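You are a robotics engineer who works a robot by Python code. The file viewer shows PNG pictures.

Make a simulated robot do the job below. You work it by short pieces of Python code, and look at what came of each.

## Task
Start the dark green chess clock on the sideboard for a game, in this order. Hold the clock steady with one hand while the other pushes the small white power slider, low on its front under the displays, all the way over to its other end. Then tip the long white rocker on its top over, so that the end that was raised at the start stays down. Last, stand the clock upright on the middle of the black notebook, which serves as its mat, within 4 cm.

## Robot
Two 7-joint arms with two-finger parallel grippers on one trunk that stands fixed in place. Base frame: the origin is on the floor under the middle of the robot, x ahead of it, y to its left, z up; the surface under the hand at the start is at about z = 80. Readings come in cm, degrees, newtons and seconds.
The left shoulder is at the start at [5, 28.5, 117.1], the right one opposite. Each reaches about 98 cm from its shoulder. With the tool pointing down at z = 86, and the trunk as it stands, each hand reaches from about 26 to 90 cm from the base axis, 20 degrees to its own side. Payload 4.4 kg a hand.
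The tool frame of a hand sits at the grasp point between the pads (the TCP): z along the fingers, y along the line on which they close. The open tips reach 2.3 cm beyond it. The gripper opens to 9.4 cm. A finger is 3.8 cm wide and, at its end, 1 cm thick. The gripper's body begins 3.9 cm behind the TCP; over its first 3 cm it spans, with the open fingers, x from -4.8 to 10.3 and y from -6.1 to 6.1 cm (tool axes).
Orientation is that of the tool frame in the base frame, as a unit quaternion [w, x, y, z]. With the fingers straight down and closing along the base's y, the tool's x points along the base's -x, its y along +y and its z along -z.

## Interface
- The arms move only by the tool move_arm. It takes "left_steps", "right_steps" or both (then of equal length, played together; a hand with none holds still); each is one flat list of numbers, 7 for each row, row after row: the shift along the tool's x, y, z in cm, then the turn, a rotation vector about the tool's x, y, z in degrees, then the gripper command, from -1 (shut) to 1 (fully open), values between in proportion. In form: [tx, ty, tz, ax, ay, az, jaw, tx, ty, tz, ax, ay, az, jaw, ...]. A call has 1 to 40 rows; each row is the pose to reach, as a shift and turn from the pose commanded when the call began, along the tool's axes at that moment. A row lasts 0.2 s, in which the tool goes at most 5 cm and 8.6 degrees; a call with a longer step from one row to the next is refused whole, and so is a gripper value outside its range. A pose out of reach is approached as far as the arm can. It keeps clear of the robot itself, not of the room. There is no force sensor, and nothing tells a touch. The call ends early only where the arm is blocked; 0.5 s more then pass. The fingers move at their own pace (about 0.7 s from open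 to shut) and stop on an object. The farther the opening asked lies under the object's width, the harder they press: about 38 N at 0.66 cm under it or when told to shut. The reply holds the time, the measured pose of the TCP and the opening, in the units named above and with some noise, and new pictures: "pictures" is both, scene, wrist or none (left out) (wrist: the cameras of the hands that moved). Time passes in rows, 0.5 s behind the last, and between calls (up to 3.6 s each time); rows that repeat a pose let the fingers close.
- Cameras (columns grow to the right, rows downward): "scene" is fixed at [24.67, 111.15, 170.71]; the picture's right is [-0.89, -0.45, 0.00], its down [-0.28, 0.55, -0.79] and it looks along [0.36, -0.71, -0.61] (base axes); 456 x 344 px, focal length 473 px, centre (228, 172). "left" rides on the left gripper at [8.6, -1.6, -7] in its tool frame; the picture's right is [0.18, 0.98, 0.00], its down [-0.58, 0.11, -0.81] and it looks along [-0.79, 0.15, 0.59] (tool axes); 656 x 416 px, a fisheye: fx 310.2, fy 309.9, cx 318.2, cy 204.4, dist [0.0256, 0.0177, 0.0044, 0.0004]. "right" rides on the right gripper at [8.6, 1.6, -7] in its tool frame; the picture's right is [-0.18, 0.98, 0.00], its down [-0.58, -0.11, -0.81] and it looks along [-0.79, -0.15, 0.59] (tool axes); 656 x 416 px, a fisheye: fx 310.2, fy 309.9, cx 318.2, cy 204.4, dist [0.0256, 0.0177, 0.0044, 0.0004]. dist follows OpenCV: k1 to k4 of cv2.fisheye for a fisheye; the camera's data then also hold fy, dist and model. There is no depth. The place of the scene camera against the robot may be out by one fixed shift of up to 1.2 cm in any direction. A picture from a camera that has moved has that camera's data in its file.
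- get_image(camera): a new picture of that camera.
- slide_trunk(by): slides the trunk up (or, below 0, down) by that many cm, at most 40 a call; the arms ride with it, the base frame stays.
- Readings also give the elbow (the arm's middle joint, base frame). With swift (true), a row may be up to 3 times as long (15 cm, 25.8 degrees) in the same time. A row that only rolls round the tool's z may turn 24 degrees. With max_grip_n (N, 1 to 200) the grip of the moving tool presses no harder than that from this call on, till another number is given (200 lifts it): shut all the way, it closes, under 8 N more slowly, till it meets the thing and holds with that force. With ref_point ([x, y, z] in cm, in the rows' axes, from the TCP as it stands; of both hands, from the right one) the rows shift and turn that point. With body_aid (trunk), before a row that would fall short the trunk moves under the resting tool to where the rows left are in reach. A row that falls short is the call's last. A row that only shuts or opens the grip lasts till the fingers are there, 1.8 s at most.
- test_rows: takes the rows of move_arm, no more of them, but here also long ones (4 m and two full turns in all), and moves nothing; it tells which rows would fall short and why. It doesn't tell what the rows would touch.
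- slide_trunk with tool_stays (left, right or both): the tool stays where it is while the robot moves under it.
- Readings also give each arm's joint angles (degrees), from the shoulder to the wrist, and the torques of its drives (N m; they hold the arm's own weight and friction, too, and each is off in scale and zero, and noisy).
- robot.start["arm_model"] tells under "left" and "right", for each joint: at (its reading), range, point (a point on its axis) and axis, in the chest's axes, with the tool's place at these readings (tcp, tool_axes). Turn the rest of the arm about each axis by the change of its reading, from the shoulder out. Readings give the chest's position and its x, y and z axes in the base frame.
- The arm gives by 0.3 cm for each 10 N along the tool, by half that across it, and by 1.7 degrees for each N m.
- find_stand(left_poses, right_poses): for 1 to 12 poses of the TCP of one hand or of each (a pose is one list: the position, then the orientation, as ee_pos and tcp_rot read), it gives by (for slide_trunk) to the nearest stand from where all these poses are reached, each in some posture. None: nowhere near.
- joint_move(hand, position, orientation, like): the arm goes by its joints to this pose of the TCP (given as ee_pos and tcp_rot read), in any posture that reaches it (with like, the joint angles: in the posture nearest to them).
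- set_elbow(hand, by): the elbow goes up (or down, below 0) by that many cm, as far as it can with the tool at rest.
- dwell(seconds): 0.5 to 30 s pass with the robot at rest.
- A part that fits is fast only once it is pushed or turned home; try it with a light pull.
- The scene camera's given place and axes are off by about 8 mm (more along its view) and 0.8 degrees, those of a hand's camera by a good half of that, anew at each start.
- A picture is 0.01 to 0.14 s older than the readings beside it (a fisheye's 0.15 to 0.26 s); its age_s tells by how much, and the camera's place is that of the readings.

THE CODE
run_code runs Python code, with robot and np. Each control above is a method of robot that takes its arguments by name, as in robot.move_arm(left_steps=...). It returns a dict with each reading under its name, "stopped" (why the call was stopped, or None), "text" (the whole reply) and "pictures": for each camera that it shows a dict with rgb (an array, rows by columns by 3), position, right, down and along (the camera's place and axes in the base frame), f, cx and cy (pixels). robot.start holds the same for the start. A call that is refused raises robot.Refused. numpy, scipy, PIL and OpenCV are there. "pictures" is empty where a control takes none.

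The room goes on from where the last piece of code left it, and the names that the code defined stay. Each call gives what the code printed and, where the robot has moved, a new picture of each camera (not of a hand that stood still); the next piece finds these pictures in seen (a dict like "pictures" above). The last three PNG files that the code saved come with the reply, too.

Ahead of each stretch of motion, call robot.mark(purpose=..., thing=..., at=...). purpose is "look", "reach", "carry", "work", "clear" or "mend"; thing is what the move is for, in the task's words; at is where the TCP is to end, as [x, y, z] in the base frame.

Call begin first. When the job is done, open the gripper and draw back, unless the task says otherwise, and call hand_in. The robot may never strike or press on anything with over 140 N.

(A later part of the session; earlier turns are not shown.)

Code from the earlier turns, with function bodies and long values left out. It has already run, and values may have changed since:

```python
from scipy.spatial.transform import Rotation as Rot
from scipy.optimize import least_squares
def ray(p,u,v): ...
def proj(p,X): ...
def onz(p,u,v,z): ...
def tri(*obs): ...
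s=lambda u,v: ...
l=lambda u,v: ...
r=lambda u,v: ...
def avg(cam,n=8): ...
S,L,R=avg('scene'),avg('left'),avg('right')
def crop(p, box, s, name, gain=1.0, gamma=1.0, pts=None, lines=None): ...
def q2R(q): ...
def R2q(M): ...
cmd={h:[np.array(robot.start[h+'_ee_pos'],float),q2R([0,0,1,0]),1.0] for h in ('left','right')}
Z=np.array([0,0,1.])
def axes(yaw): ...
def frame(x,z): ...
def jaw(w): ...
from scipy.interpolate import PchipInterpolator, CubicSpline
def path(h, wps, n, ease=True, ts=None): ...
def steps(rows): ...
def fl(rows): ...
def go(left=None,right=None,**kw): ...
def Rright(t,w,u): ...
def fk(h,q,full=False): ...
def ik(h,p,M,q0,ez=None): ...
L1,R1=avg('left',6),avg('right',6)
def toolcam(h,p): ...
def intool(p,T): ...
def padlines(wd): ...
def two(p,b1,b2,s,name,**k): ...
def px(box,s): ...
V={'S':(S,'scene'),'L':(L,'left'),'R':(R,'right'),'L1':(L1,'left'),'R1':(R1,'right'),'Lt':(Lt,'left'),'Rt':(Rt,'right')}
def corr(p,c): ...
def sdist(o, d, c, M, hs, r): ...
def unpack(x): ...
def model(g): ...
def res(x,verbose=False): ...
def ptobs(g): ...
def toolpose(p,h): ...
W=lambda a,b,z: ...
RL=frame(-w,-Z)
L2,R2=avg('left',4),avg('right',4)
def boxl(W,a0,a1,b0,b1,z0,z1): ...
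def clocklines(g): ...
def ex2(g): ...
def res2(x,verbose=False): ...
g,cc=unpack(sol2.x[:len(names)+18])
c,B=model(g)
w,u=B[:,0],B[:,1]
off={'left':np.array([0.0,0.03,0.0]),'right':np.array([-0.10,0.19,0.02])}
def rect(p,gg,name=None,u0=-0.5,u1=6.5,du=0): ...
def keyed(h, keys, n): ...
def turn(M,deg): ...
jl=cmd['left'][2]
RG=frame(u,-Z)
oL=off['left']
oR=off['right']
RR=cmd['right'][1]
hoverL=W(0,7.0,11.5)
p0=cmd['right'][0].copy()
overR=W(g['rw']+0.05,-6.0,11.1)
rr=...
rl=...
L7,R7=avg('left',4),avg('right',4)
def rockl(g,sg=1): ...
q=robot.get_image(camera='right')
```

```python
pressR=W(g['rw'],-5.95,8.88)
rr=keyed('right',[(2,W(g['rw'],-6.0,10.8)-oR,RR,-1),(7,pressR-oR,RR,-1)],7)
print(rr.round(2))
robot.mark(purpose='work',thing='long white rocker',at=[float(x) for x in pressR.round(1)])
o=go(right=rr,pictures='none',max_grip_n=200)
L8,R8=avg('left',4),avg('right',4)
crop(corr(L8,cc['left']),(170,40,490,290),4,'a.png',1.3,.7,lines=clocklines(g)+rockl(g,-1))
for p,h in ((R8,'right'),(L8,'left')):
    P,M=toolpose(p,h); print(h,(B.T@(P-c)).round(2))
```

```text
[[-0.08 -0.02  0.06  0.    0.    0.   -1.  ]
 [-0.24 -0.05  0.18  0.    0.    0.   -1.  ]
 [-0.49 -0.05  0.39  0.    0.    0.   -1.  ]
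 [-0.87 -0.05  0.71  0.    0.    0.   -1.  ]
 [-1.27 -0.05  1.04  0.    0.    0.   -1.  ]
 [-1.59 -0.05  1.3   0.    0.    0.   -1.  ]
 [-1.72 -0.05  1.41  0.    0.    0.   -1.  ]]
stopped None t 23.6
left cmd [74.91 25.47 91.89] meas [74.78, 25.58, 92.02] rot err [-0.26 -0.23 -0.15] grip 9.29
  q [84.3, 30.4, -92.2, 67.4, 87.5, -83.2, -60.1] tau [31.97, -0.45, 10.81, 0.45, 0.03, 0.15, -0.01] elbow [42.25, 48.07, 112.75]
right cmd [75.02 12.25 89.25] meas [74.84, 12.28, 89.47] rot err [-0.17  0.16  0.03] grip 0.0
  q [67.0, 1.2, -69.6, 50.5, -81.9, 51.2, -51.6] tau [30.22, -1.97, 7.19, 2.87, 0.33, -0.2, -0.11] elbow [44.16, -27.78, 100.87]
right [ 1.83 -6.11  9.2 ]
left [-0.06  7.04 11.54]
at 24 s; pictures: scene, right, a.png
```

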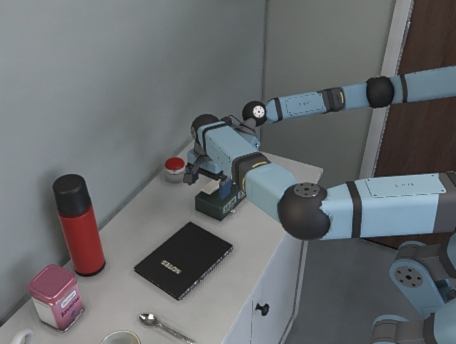

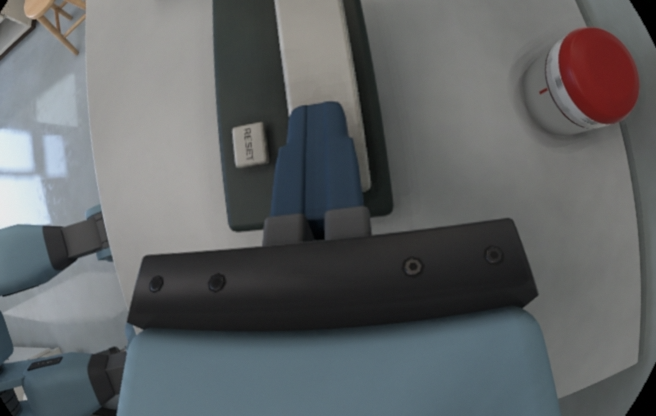

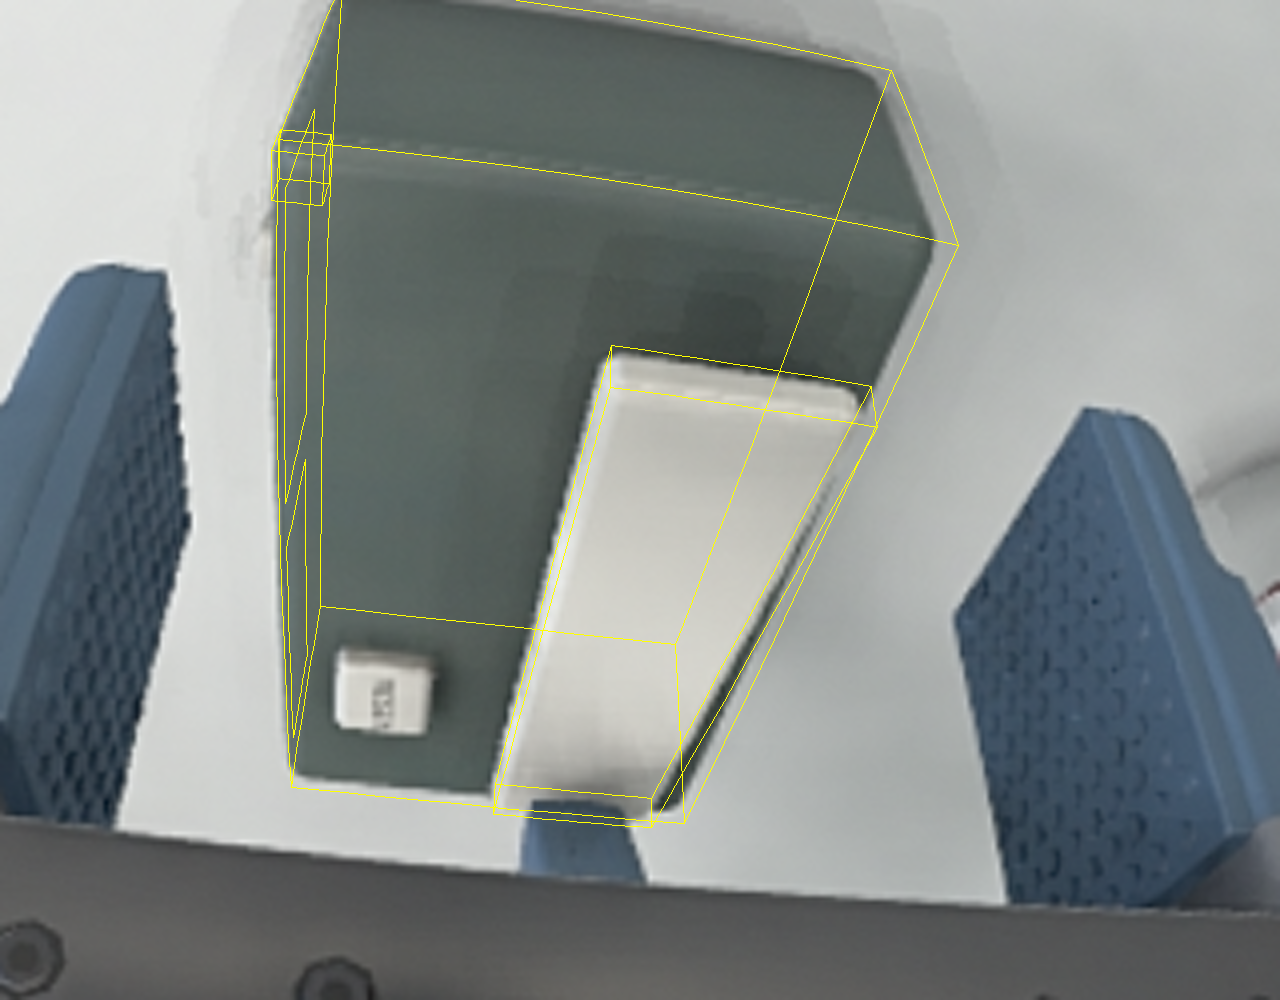

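```python
awayR=W(-3.0,-24.0,18.0)
rr=keyed('right',[(2,W(g['rw'],-6.5,10.4)-oR,RR,-1),(5,W(0.8,-11.0,13.6)-oR,RR,-.3),(11,awayR-oR,RR,1)],11)
aboveL=W(-0.05,0.3,8.4)
rl=keyed('left',[(3,cmd['left'][0],RG,1),(8,W(-0.03,2.0,10.4)-oL,RG,1),(11,aboveL-oL,RG,1)],11)
print(steps(rl),steps(rr))
robot.mark(purpose='reach',thing='dark green chess clock',at=[float(x) for x in aboveL.round(1)])
o=go(left=rl,right=rr,pictures='none')
L9=avg('left',5)
crop(corr(L9,cc['left']),(170,0,490,270),4,'a.png',1.3,.7)
crop(L8,(220,20,420,260),5,'b.png',1.3,.7)
P,M=toolpose(L9,'left'); print((B.T@(P-c)).round(2))
```

```text
(np.float64(1.33), np.float64(0.0)) (np.float64(3.16), np.float64(0.0))
stopped None t 26.2
left cmd [74.01 18.83 88.79] meas [74.02, 18.75, 88.64] rot err [-0.26 -0.23 -0.15] grip 9.29
  q [81.5, 24.7, -91.9, 66.9, 85.1, -81.7, -54.7] tau [32.41, -0.14, 11.14, 0.68, 0.05, 0.19, -0.06] elbow [43.6, 44.28, 110.86]
right cmd [68.13 -5.07 98.37] meas [67.95, -4.85, 98.4] rot err [ 0.02 -0.29 -0.19] grip 9.4
  q [67.1, 29.1, -67.1, 86.0, -81.2, 55.4, -38.8] tau [30.4, 0.47, 10.82, 2.45, 0.56, -0.55, 0.03] elbow [40.01, -47.34, 102.48]
[-0.01  0.31  8.4 ]
at 26 s; pictures: scene, right, left, a.png, b.png
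```

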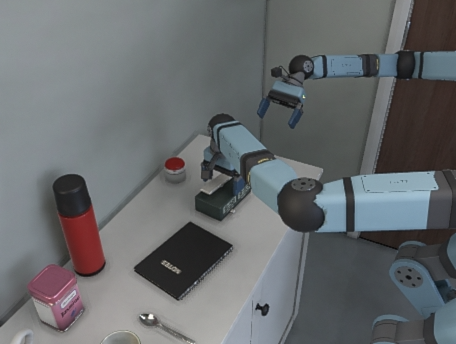

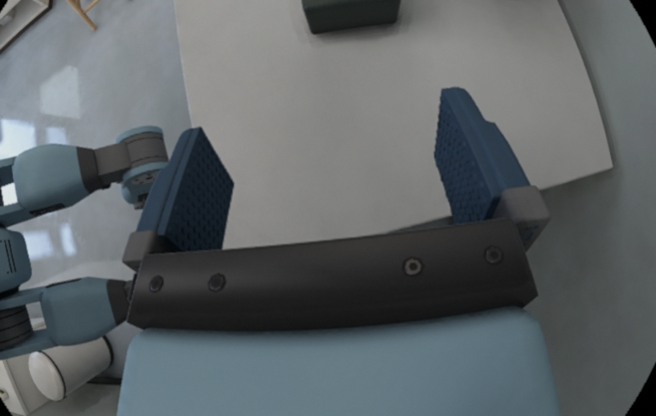

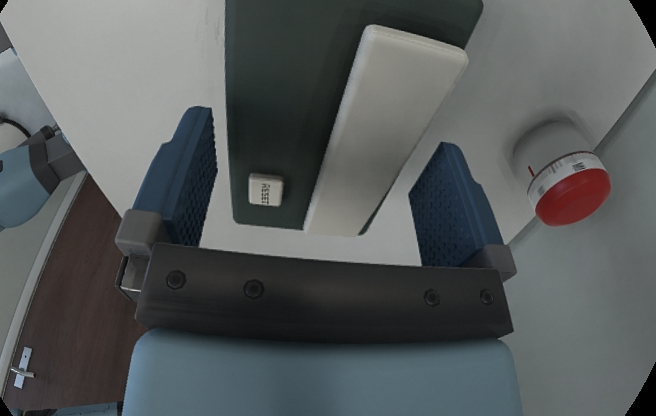

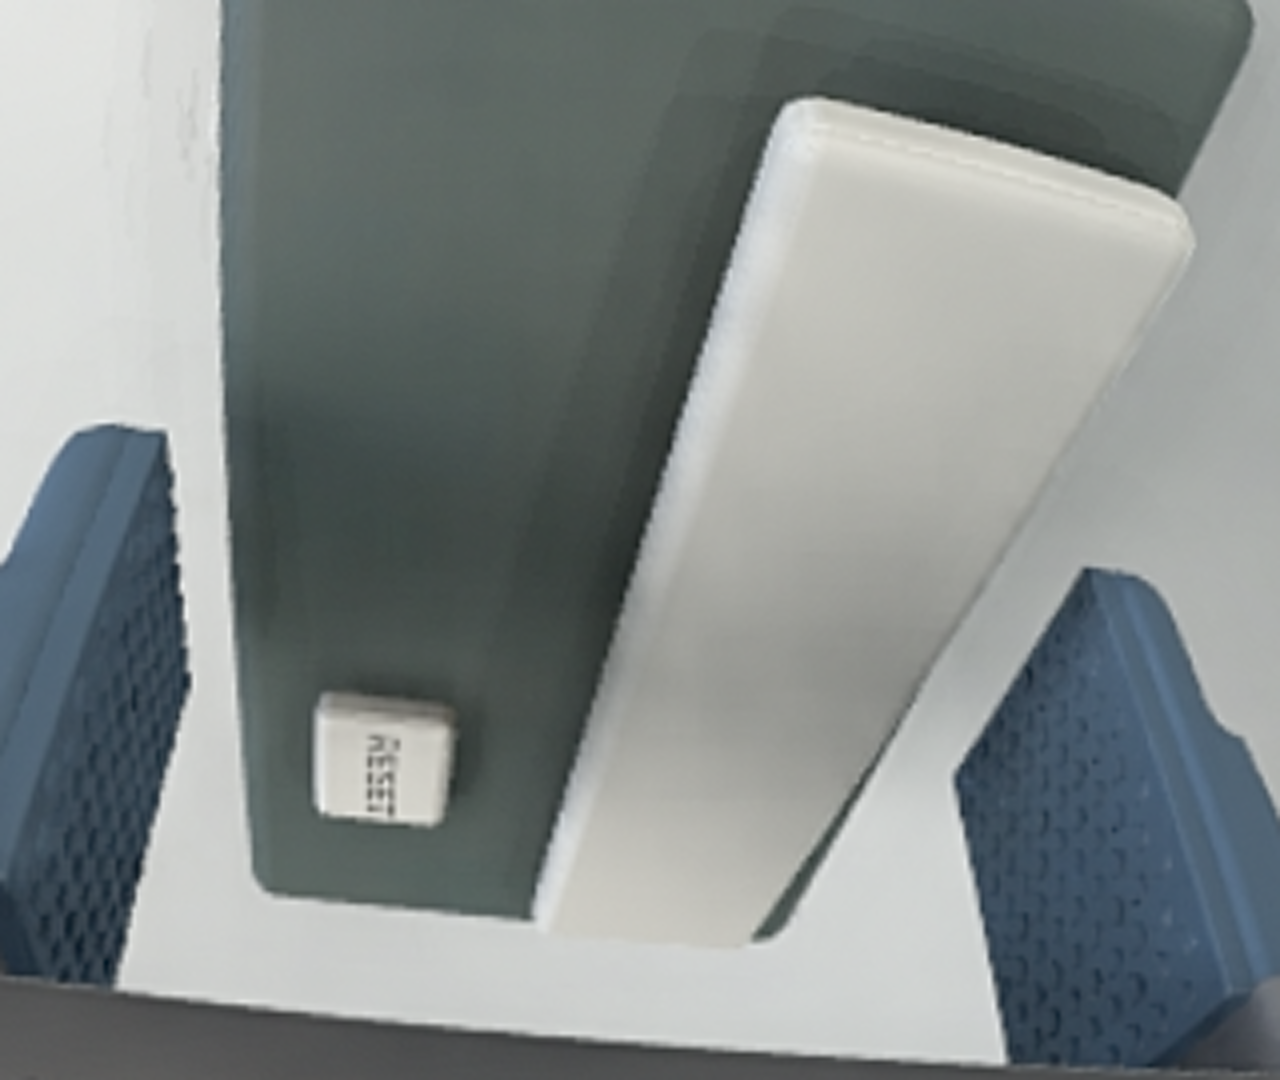

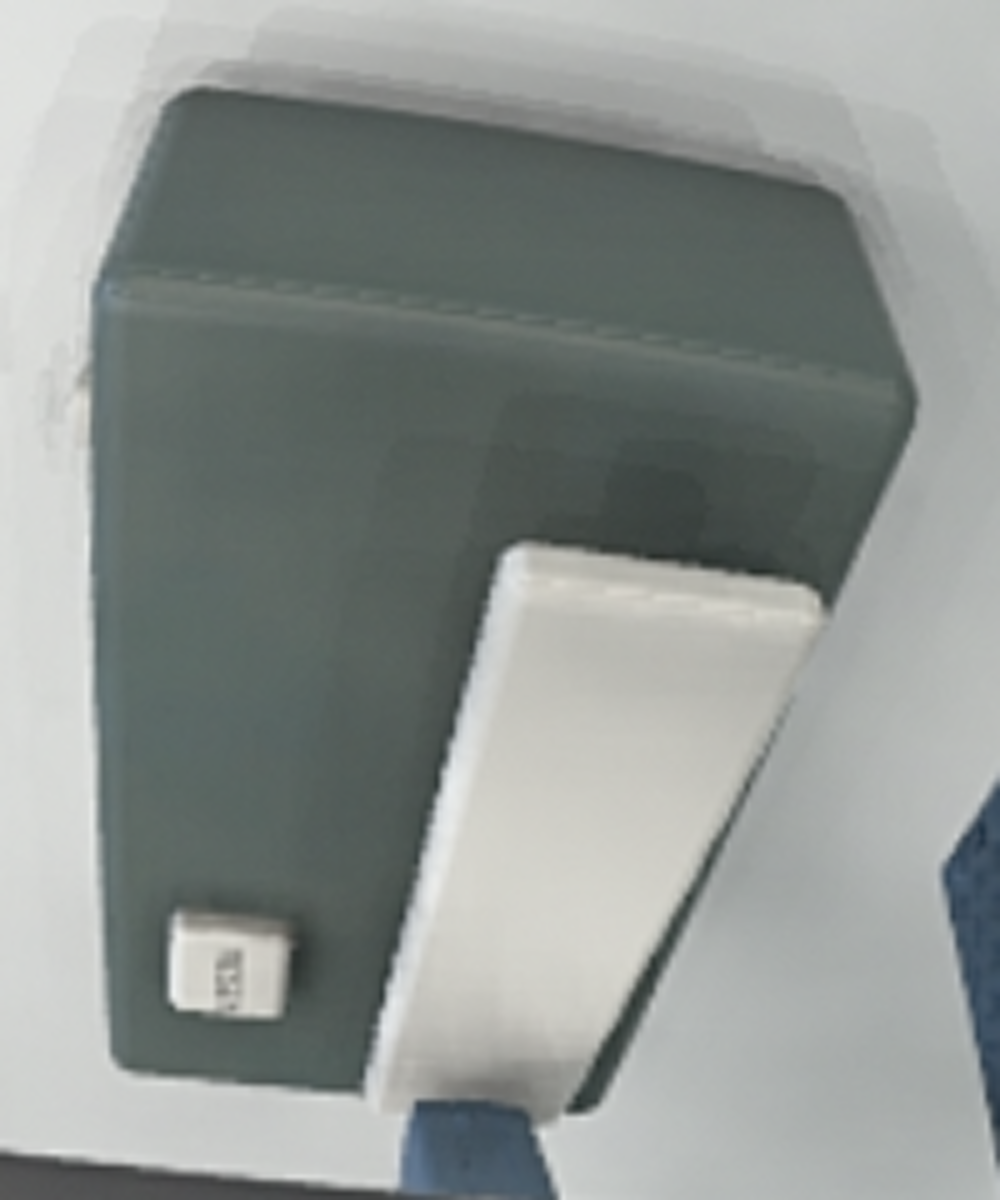

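```python
f9=px((170,0),4); f8=px((220,20),5)
s9=f9([(219,60),(221,250),(228,500),(242,740),(250,850),(350,900),(490,915),(1215,125),(850,808),(815,875)])
s8=f8([(150,150),(115,235),(300,96),(550,134),(780,180),(870,270),(900,345),(880,495),(845,575),(90,480),(94,700),(105,1000),(220,1080),(640,1018),(720,850)])
r9=f9([(900,115),(1100,172),(745,200),(640,540),(560,830),(1130,345),(980,590),(650,940)])
c9,c8=corr(L9,cc['left']),corr(L8,cc['left'])
def fit(cam,pts,rp=None,free_a=False):
    def f(x):
        gg=dict(g); gg['cx']+=x[0]; gg['cy']+=x[1]; gg['z0']+=x[2]; gg['yaw']+=x[3]; c_,B_=model(gg)
        e=[sdist(*ray(cam,*uv),c_+Z*g['H']/2,B_,(g['a'],g['b'],g['H']/2),g['r'])*310/.6 for uv in pts]
        if rp:
            Br=B_@Rot.from_rotvec([-np.radians(x[4]),0,0]).as_matrix()
            e+=[sdist(*ray(cam,*uv),c_+B_@[g['rw'],0,g['H']+g['rz']],Br,(g['ra'],g['rb'],g['rt']),g['rr'])*310/2 for uv in rp]
        return np.r_[e,x[2]/.15,(x[4]+6)/20]
    r=least_squares(f,[0,0,0,0,-6.]); gg=dict(g); gg['cx']+=r.x[0]; gg['cy']+=r.x[1]; gg['z0']+=r.x[2]; gg['yaw']+=r.x[3]
    print(r.x.round(2),r.fun.round(1)); return gg
g8=fit(c8,s8); g9=fit(c9,s9,r9)
for gg,p in ((g8,L8),(g9,L9)):
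    c_,B_=model(gg); P,M=toolpose(p,'left'); print('tcp in clock',(B_.T@(P-c_)).round(2),'tool axes',(B_.T@M).round(3).tolist())
cS=corr(S,cc['scene']); cL=corr(L,cc['left']); cL1=corr(L1,cc['left']); cR=corr(R,cc['right'])
nb=[tri((cS,*s(422,548)[1:]),(cL,*l(895,542)[1:]),(cL1,346,203)),
    tri((cS,*s(678,692)[1:]),(cL,*l(1048,103)[1:]),(cL1,411,65)),
    tri((cS,*s(350,1015)[1:]),(cL,396,110),(cL1,595,145)),
    tri((cS,*s(84,830)[1:]),(cL,361,163),(cR,*r(1218,452)[1:])) if callable(r) else None]
for q in nb: print(q)
crop(corr(L2,cc['left']),(400,50,656,270),5,'a.png',1.5,.7)
```

```text
[-0.13  0.01 -0.06 -0.2  -6.  ] [-0.8 -0.4  0.4  0.1 -0.2 -0.6  0.3 -0.3  0.   1.   0.3  0.  -0.7  0.4
  0.5 -0.4  0. ]
[-0.01 -0.   -0.07  0.07 -6.69] [ 1.1  0.  -0.2 -0.3  0.1 -1.1 -0.6  1.5 -0.6  0.6 -0.8 -0.9  0.4  0.2
 -0.9 -1.  -0.3  0.  -0.5 -0. ]
tcp in clock [ 0.05  7.05 11.6 ] tool axes [[-0.001, 1.0, 0.002], [1.0, 0.001, -0.002], [-0.002, 0.002, -1.0]]
tcp in clock [0.01 0.32 8.47] tool axes [[0.002, 1.0, 0.005], [1.0, -0.002, -0.004], [-0.004, 0.005, -1.0]]
(array([77.83, 31.12, 81.19]), [0.05, 0.04, 0.09])
(array([63.33, 33.72, 80.88]), [0.27, 0.16, 0.11])
(array([67.22, 54.33, 80.82]), [0.08, 0.35, 0.28])
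(array([81.78, 51.56, 81.05]), [0.0, 0.07, 0.07])
at 26 s; pictures: a.png
```

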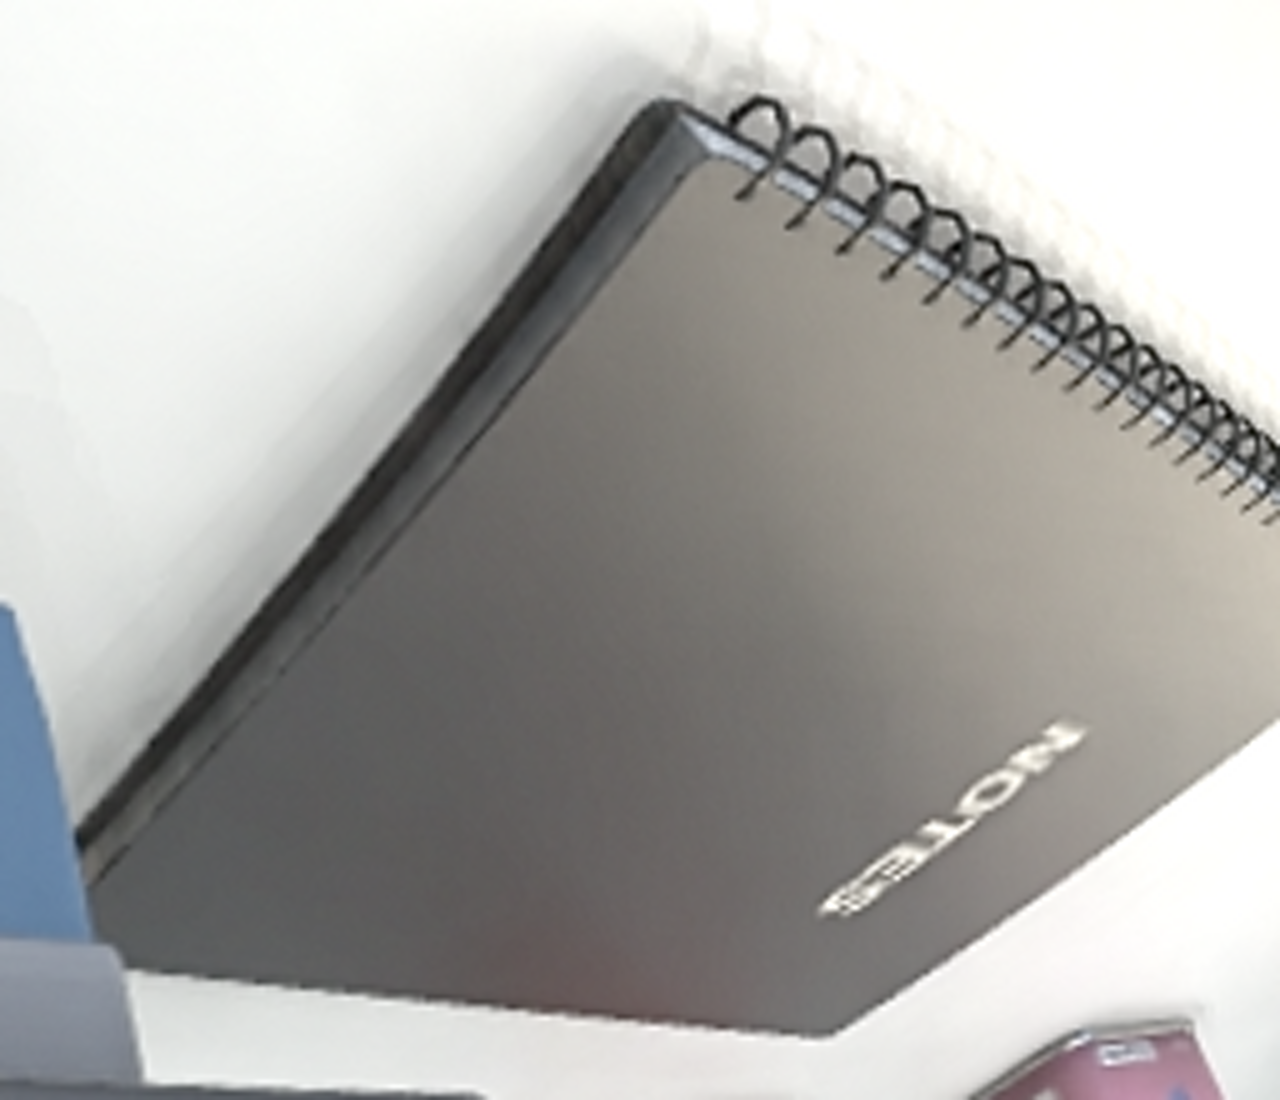

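```python
cL2=corr(V['L2'][0],cc['left'])
b0=onz(cL2,400+660/5-.5,50+100/5-.5,g['z0']); print('bottom corner',b0.round(2))
for z in (81.0,81.2,81.4,81.6): print(z,onz(cL2,400+706/5-.5,50+160/5-.5,z).round(2),onz(cL2,400+830/5-.5,50+1036/5-.5,z).round(2))
print(tri((cL2,400+830/5-.5,50+1036/5-.5),(cS,*s(84,830)[1:]),(cL,361,163),(cR,*r(1218,452)[1:])))
gripL=cmd['left'][0]-3.75*Z
rl=path('left',[(gripL,RG,1)],6); last=rl[-1].copy(); last[6]=-1
rl=np.vstack([rl,rl[-1],last])
robot.mark(purpose='reach',thing='dark green chess clock',at=[float(x) for x in gripL.round(1)])
o=go(left=rl,pictures='none')
L10=avg('left',3)
P,M=toolpose(L10,'left'); print((B.T@(P-c)).round(2))
```

```text
bottom corner [63.5  33.56 80.39]
81.0 [63.71 33.88 81.  ] [82.04 51.64 81.  ]
81.2 [63.61 33.69 81.2 ] [81.63 51.14 81.2 ]
81.4 [63.52 33.5  81.4 ] [81.21 50.64 81.4 ]
81.6 [63.43 33.31 81.6 ] [80.79 50.13 81.6 ]
(array([81.82, 51.53, 81.05]), [0.1, 0.03, 0.06, 0.09])
stopped None t 28.5
left cmd [74.01 18.83 85.04] meas [74.02, 18.76, 85.09] rot err [-0.25 -0.07  0.02] grip 8.96
  q [79.0, 23.7, -93.2, 64.8, 84.2, -78.7, -55.4] tau [32.89, -0.39, 10.49, 0.84, 0.1, 0.13, -0.05] elbow [43.5, 43.45, 109.08]
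right cmd [68.13 -5.07 98.37] meas [67.96, -4.82, 98.37] rot err [-0.08 -0.25 -0.08] grip 9.4
  q [66.9, 29.0, -67.2, 85.8, -81.2, 55.3, -39.0] tau [29.98, 0.45, 10.9, 2.75, 0.58, -0.65, 0.15] elbow [39.85, -47.53, 102.55]
[0.05 0.17 4.65]
at 29 s; pictures: scene, left
```

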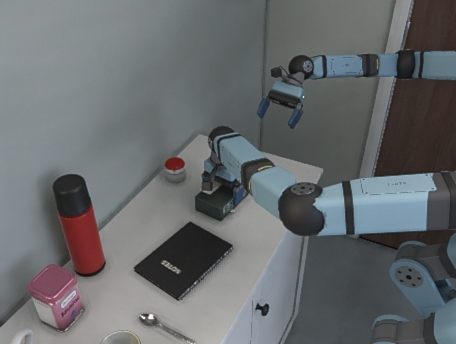

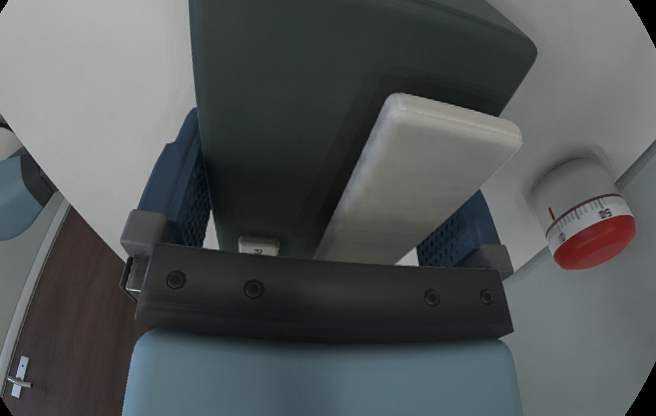

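```python
NB=np.mean([q[0] for q in nb],0); w2,u2=axes(-10.9); RN=frame(u2,-Z)
p0=cmd['left'][0].copy()
place=np.r_[NB[:2]+0.28*u2[:2],p0[2]+0.78]
mixp=lambda t,z:np.r_[p0[:2]+(place[:2]-p0[:2])*t,p0[2]+z]
rl=keyed('left',[(3,mixp(0.015,2.4),RG,-1),(6,mixp(.22,4.6),turn(RG,-1),-1),(9,mixp(.62,5.0),turn(RG,-2.4),-1),(12,mixp(.94,4.0),turn(RG,-3.5),-1),(14,mixp(1,2.4),RN,-1),(18,place,RN,-1)],18)
print(NB,place,steps(rl)); t_=robot.test_rows(left_steps=fl(rl))['text']; print(t_)
if 'every row' in t_:
    robot.mark(purpose='carry',thing='dark green chess clock',at=[float(x) for x in place.round(1)])
    o=go(left=rl,pictures='none')
    L11=avg('left',3); P,M=toolpose(L11,'left'); print(P.round(2))
    crop(avg('scene',4),(120,190,260,310),8,'a.png',1.2,.7)
```

```text
[72.54   42.6825 80.985 ] [72.59294672 42.95744844 85.81611484] (np.float64(3.54), np.float64(0.5))
every row is in reach
stopped None t 32.3
left cmd [72.59 42.96 85.82] meas [72.61, 42.95, 86.41] rot err [-0.25 -0.06 -0.13] grip 8.96
  q [80.2, 44.4, -93.3, 66.8, 87.7, -77.8, -78.2] tau [23.84, 0.63, 7.32, 1.29, 0.13, 0.3, 0.14] elbow [36.11, 56.3, 110.95]
right cmd [68.13 -5.07 98.37] meas [67.73, -5.02, 98.39] rot err [-0.02 -0.33 -0.11] grip 9.4
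  q [67.2, 29.0, -67.1, 85.9, -81.1, 55.5, -38.7] tau [30.3, 1.23, 11.66, 3.65, 0.56, -0.64, 0.13] elbow [40.02, -47.6, 102.32]
[72.68 42.92 86.5 ]
at 32 s; pictures: scene, left, a.png
```

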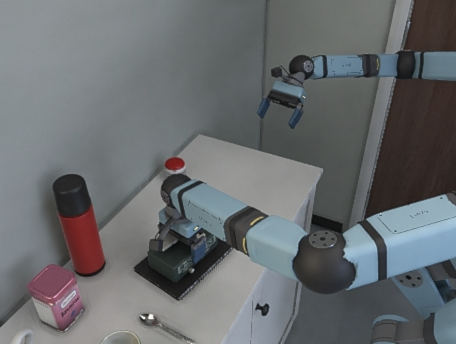

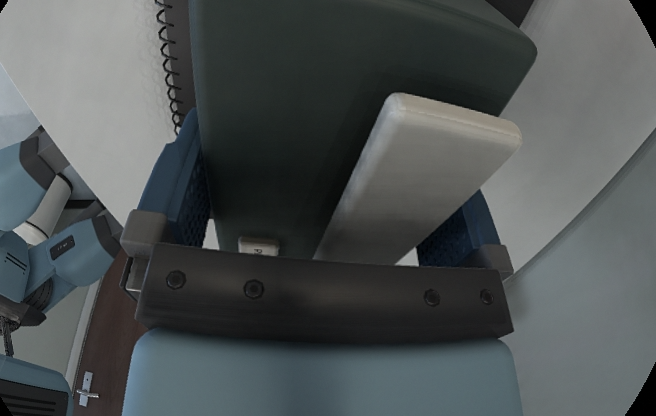

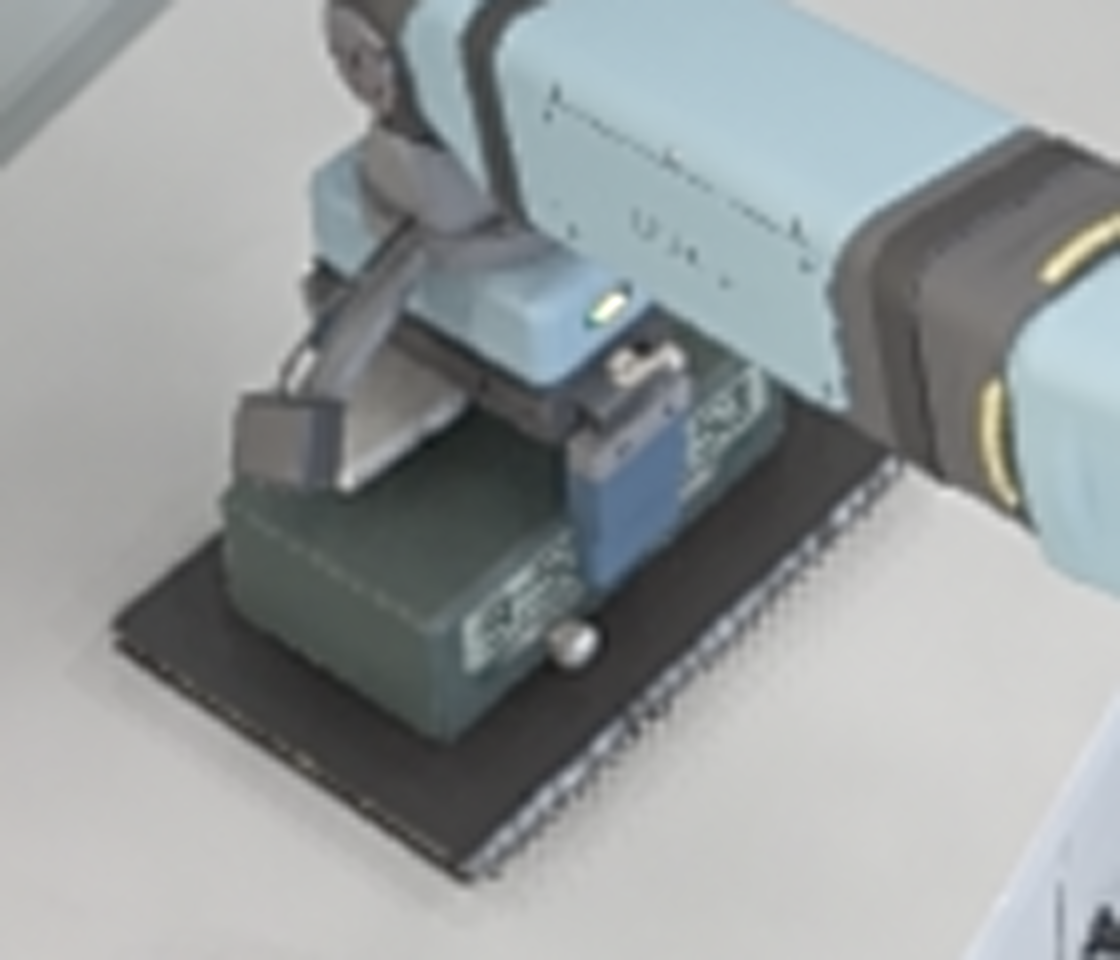

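```python
p0=cmd['left'][0].copy()
endL=p0+np.array([-12,3,17.])
rl=keyed('left',[(1,p0+.5*Z,RN,-1),(2,p0+.55*Z,RN,1),(4,p0+.6*Z,RN,1),(8,p0+6.0*Z,RN,1),(11,p0+np.array([-3,.7,12.]),RN,1),(16,endL,RN,1)],16)
print(steps(rl)); t_=robot.test_rows(left_steps=fl(rl))['text']; print(t_)
if 'every row' in t_:
    robot.mark(purpose='clear',thing='dark green chess clock',at=[float(x) for x in endL.round(1)])
    o=go(left=rl,pictures='none')
    S12=avg('scene',8); L12=avg('left',4)
    gf=dict(g); gf.update(cx=NB[0],cy=NB[1],yaw=-10.9,z0=g['z0']+1.3,ku=3.0)
    crop(S12,(125,195,245,305),9,'a.png',1.2,.7)
    crop(corr(S12,cc['scene']),(125,195,245,305),9,'b.png',1.2,.7,lines=clocklines(gf)+rockl(gf,-1)+[(nb[i][0],nb[(i+1)%4][0]) for i in range(4)])
    crop(L12,(280,20,560,260),4,'c.png',1.3,.7)
```

```text
(np.float64(2.76), np.float64(0.0))
every row is in reach
stopped None t 36.1
left cmd [ 60.59  45.96 102.82] meas [60.66, 45.98, 102.97] rot err [-0.34 -0.13 -0.13] grip 9.42
  q [90.7, 63.5, -87.9, 94.9, 90.6, -92.4, -69.6] tau [23.01, -1.9, 11.92, 0.1, 0.09, 0.09, -0.02] elbow [25.4, 65.21, 117.24]
right cmd [68.13 -5.07 98.37] meas [67.9, -4.9, 98.29] rot err [-0.08 -0.25 -0.08] grip 9.4
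  q [66.9, 29.0, -67.2, 85.8, -81.2, 55.3, -39.0] tau [30.76, 0.81, 11.35, 3.1, 0.45, -0.79, 0.03] elbow [39.71, -47.12, 102.72]
at 36 s; pictures: scene, left, a.png, b.png, c.png
```

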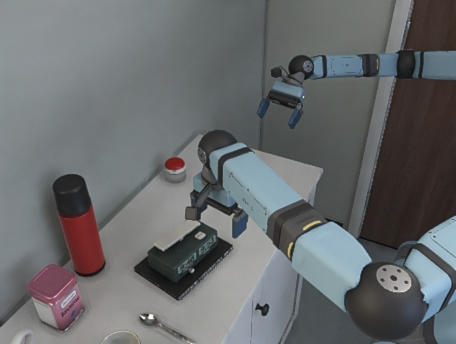

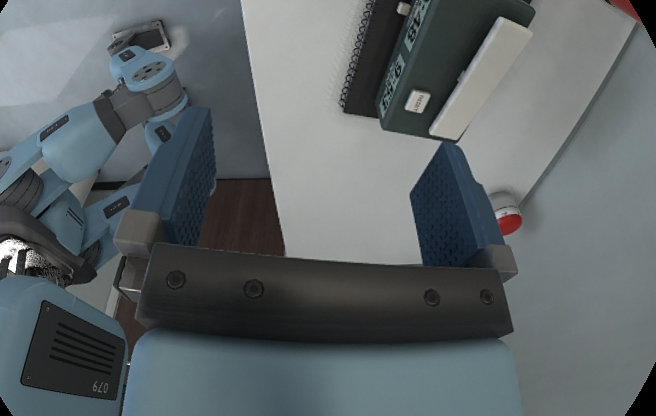

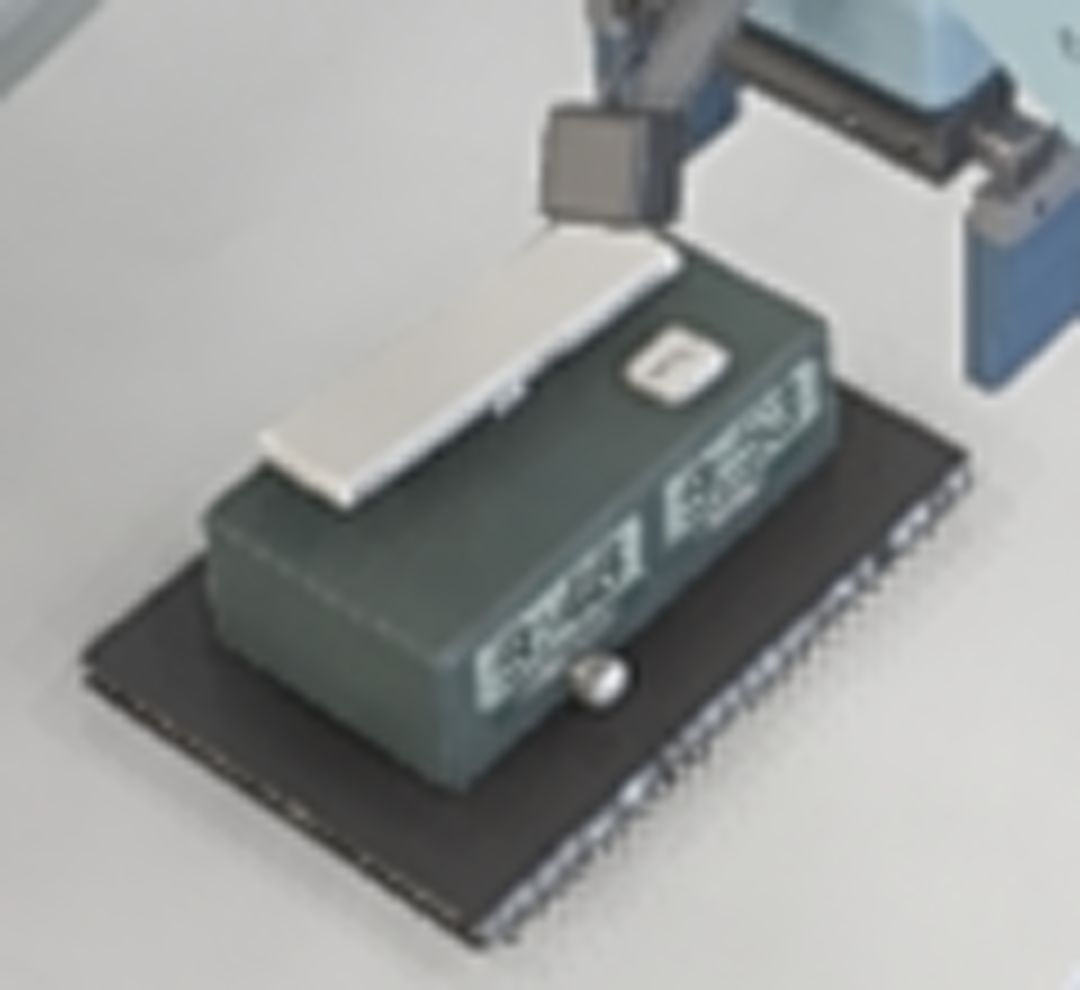

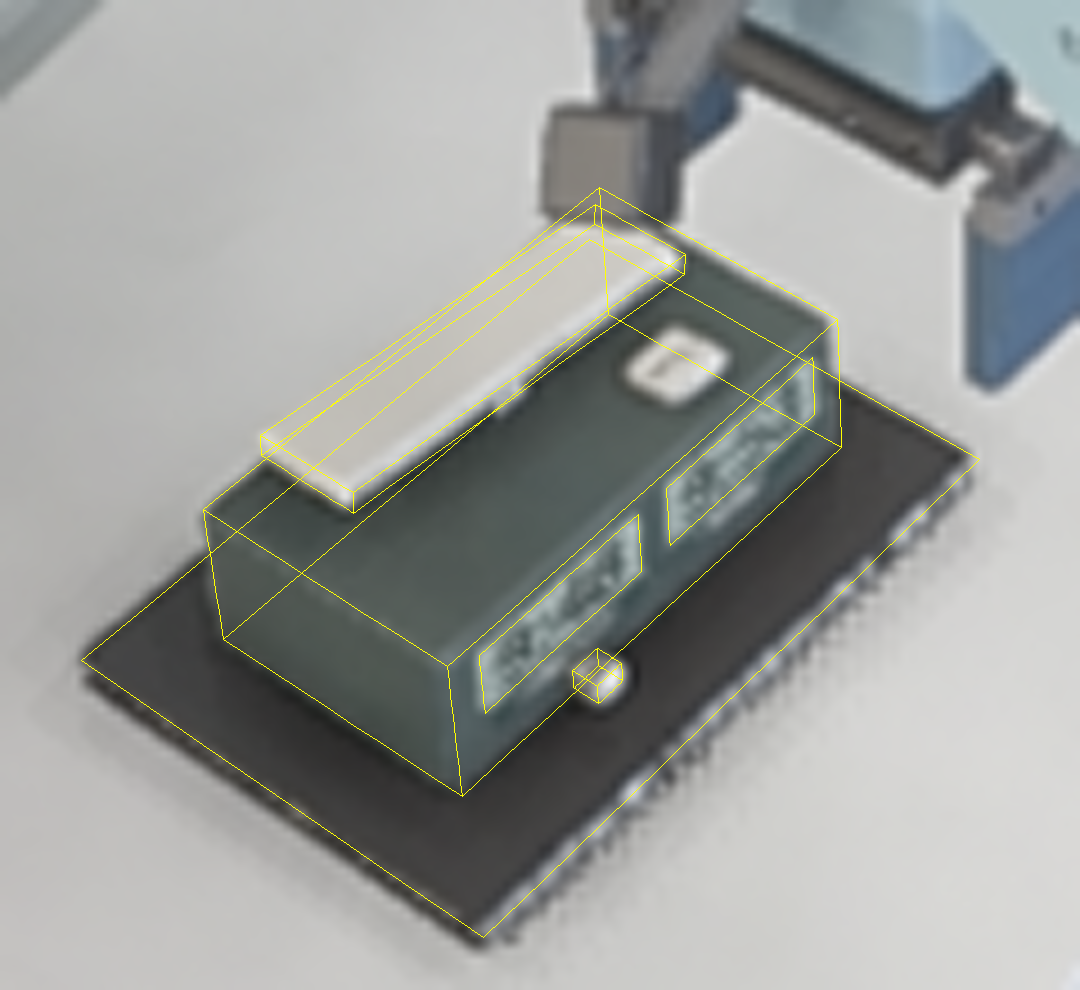

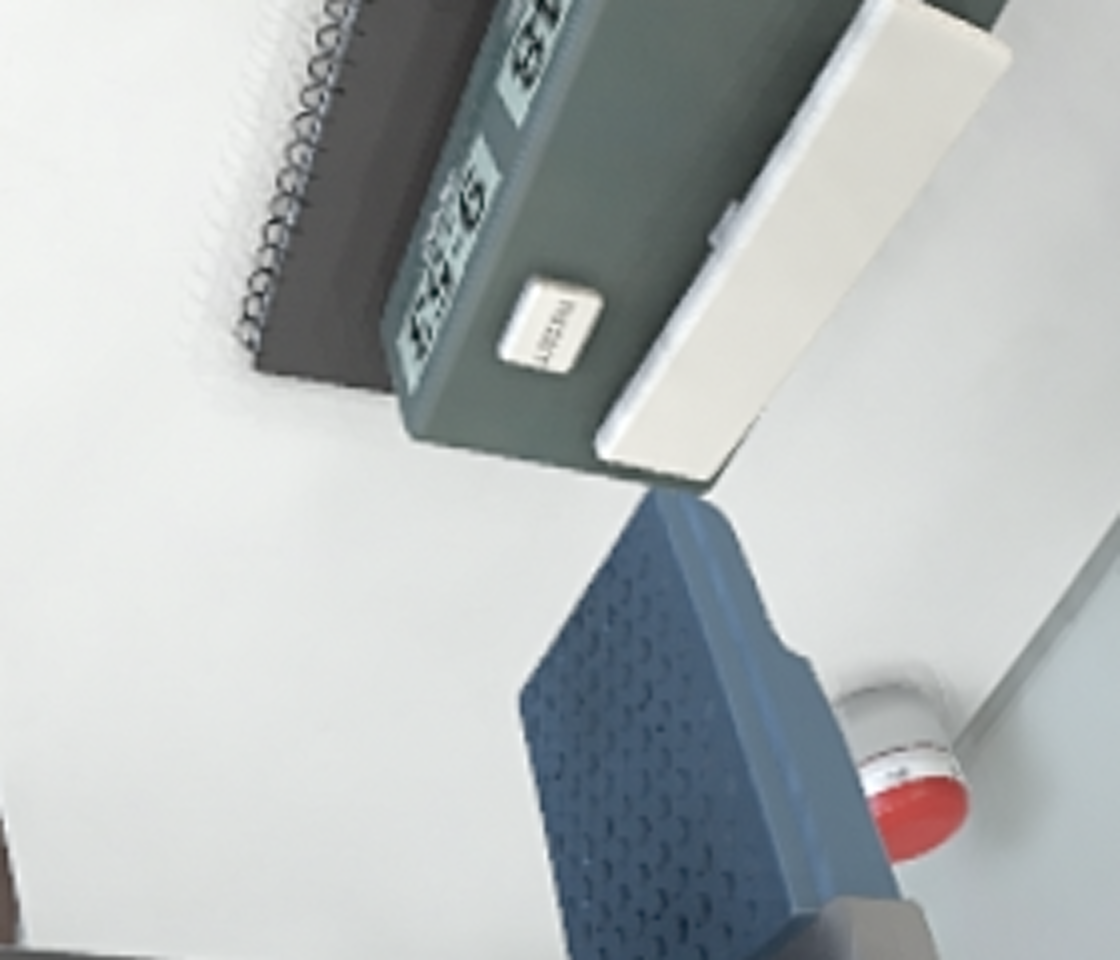

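Request:
hand_in()

```text
Handed in.
```

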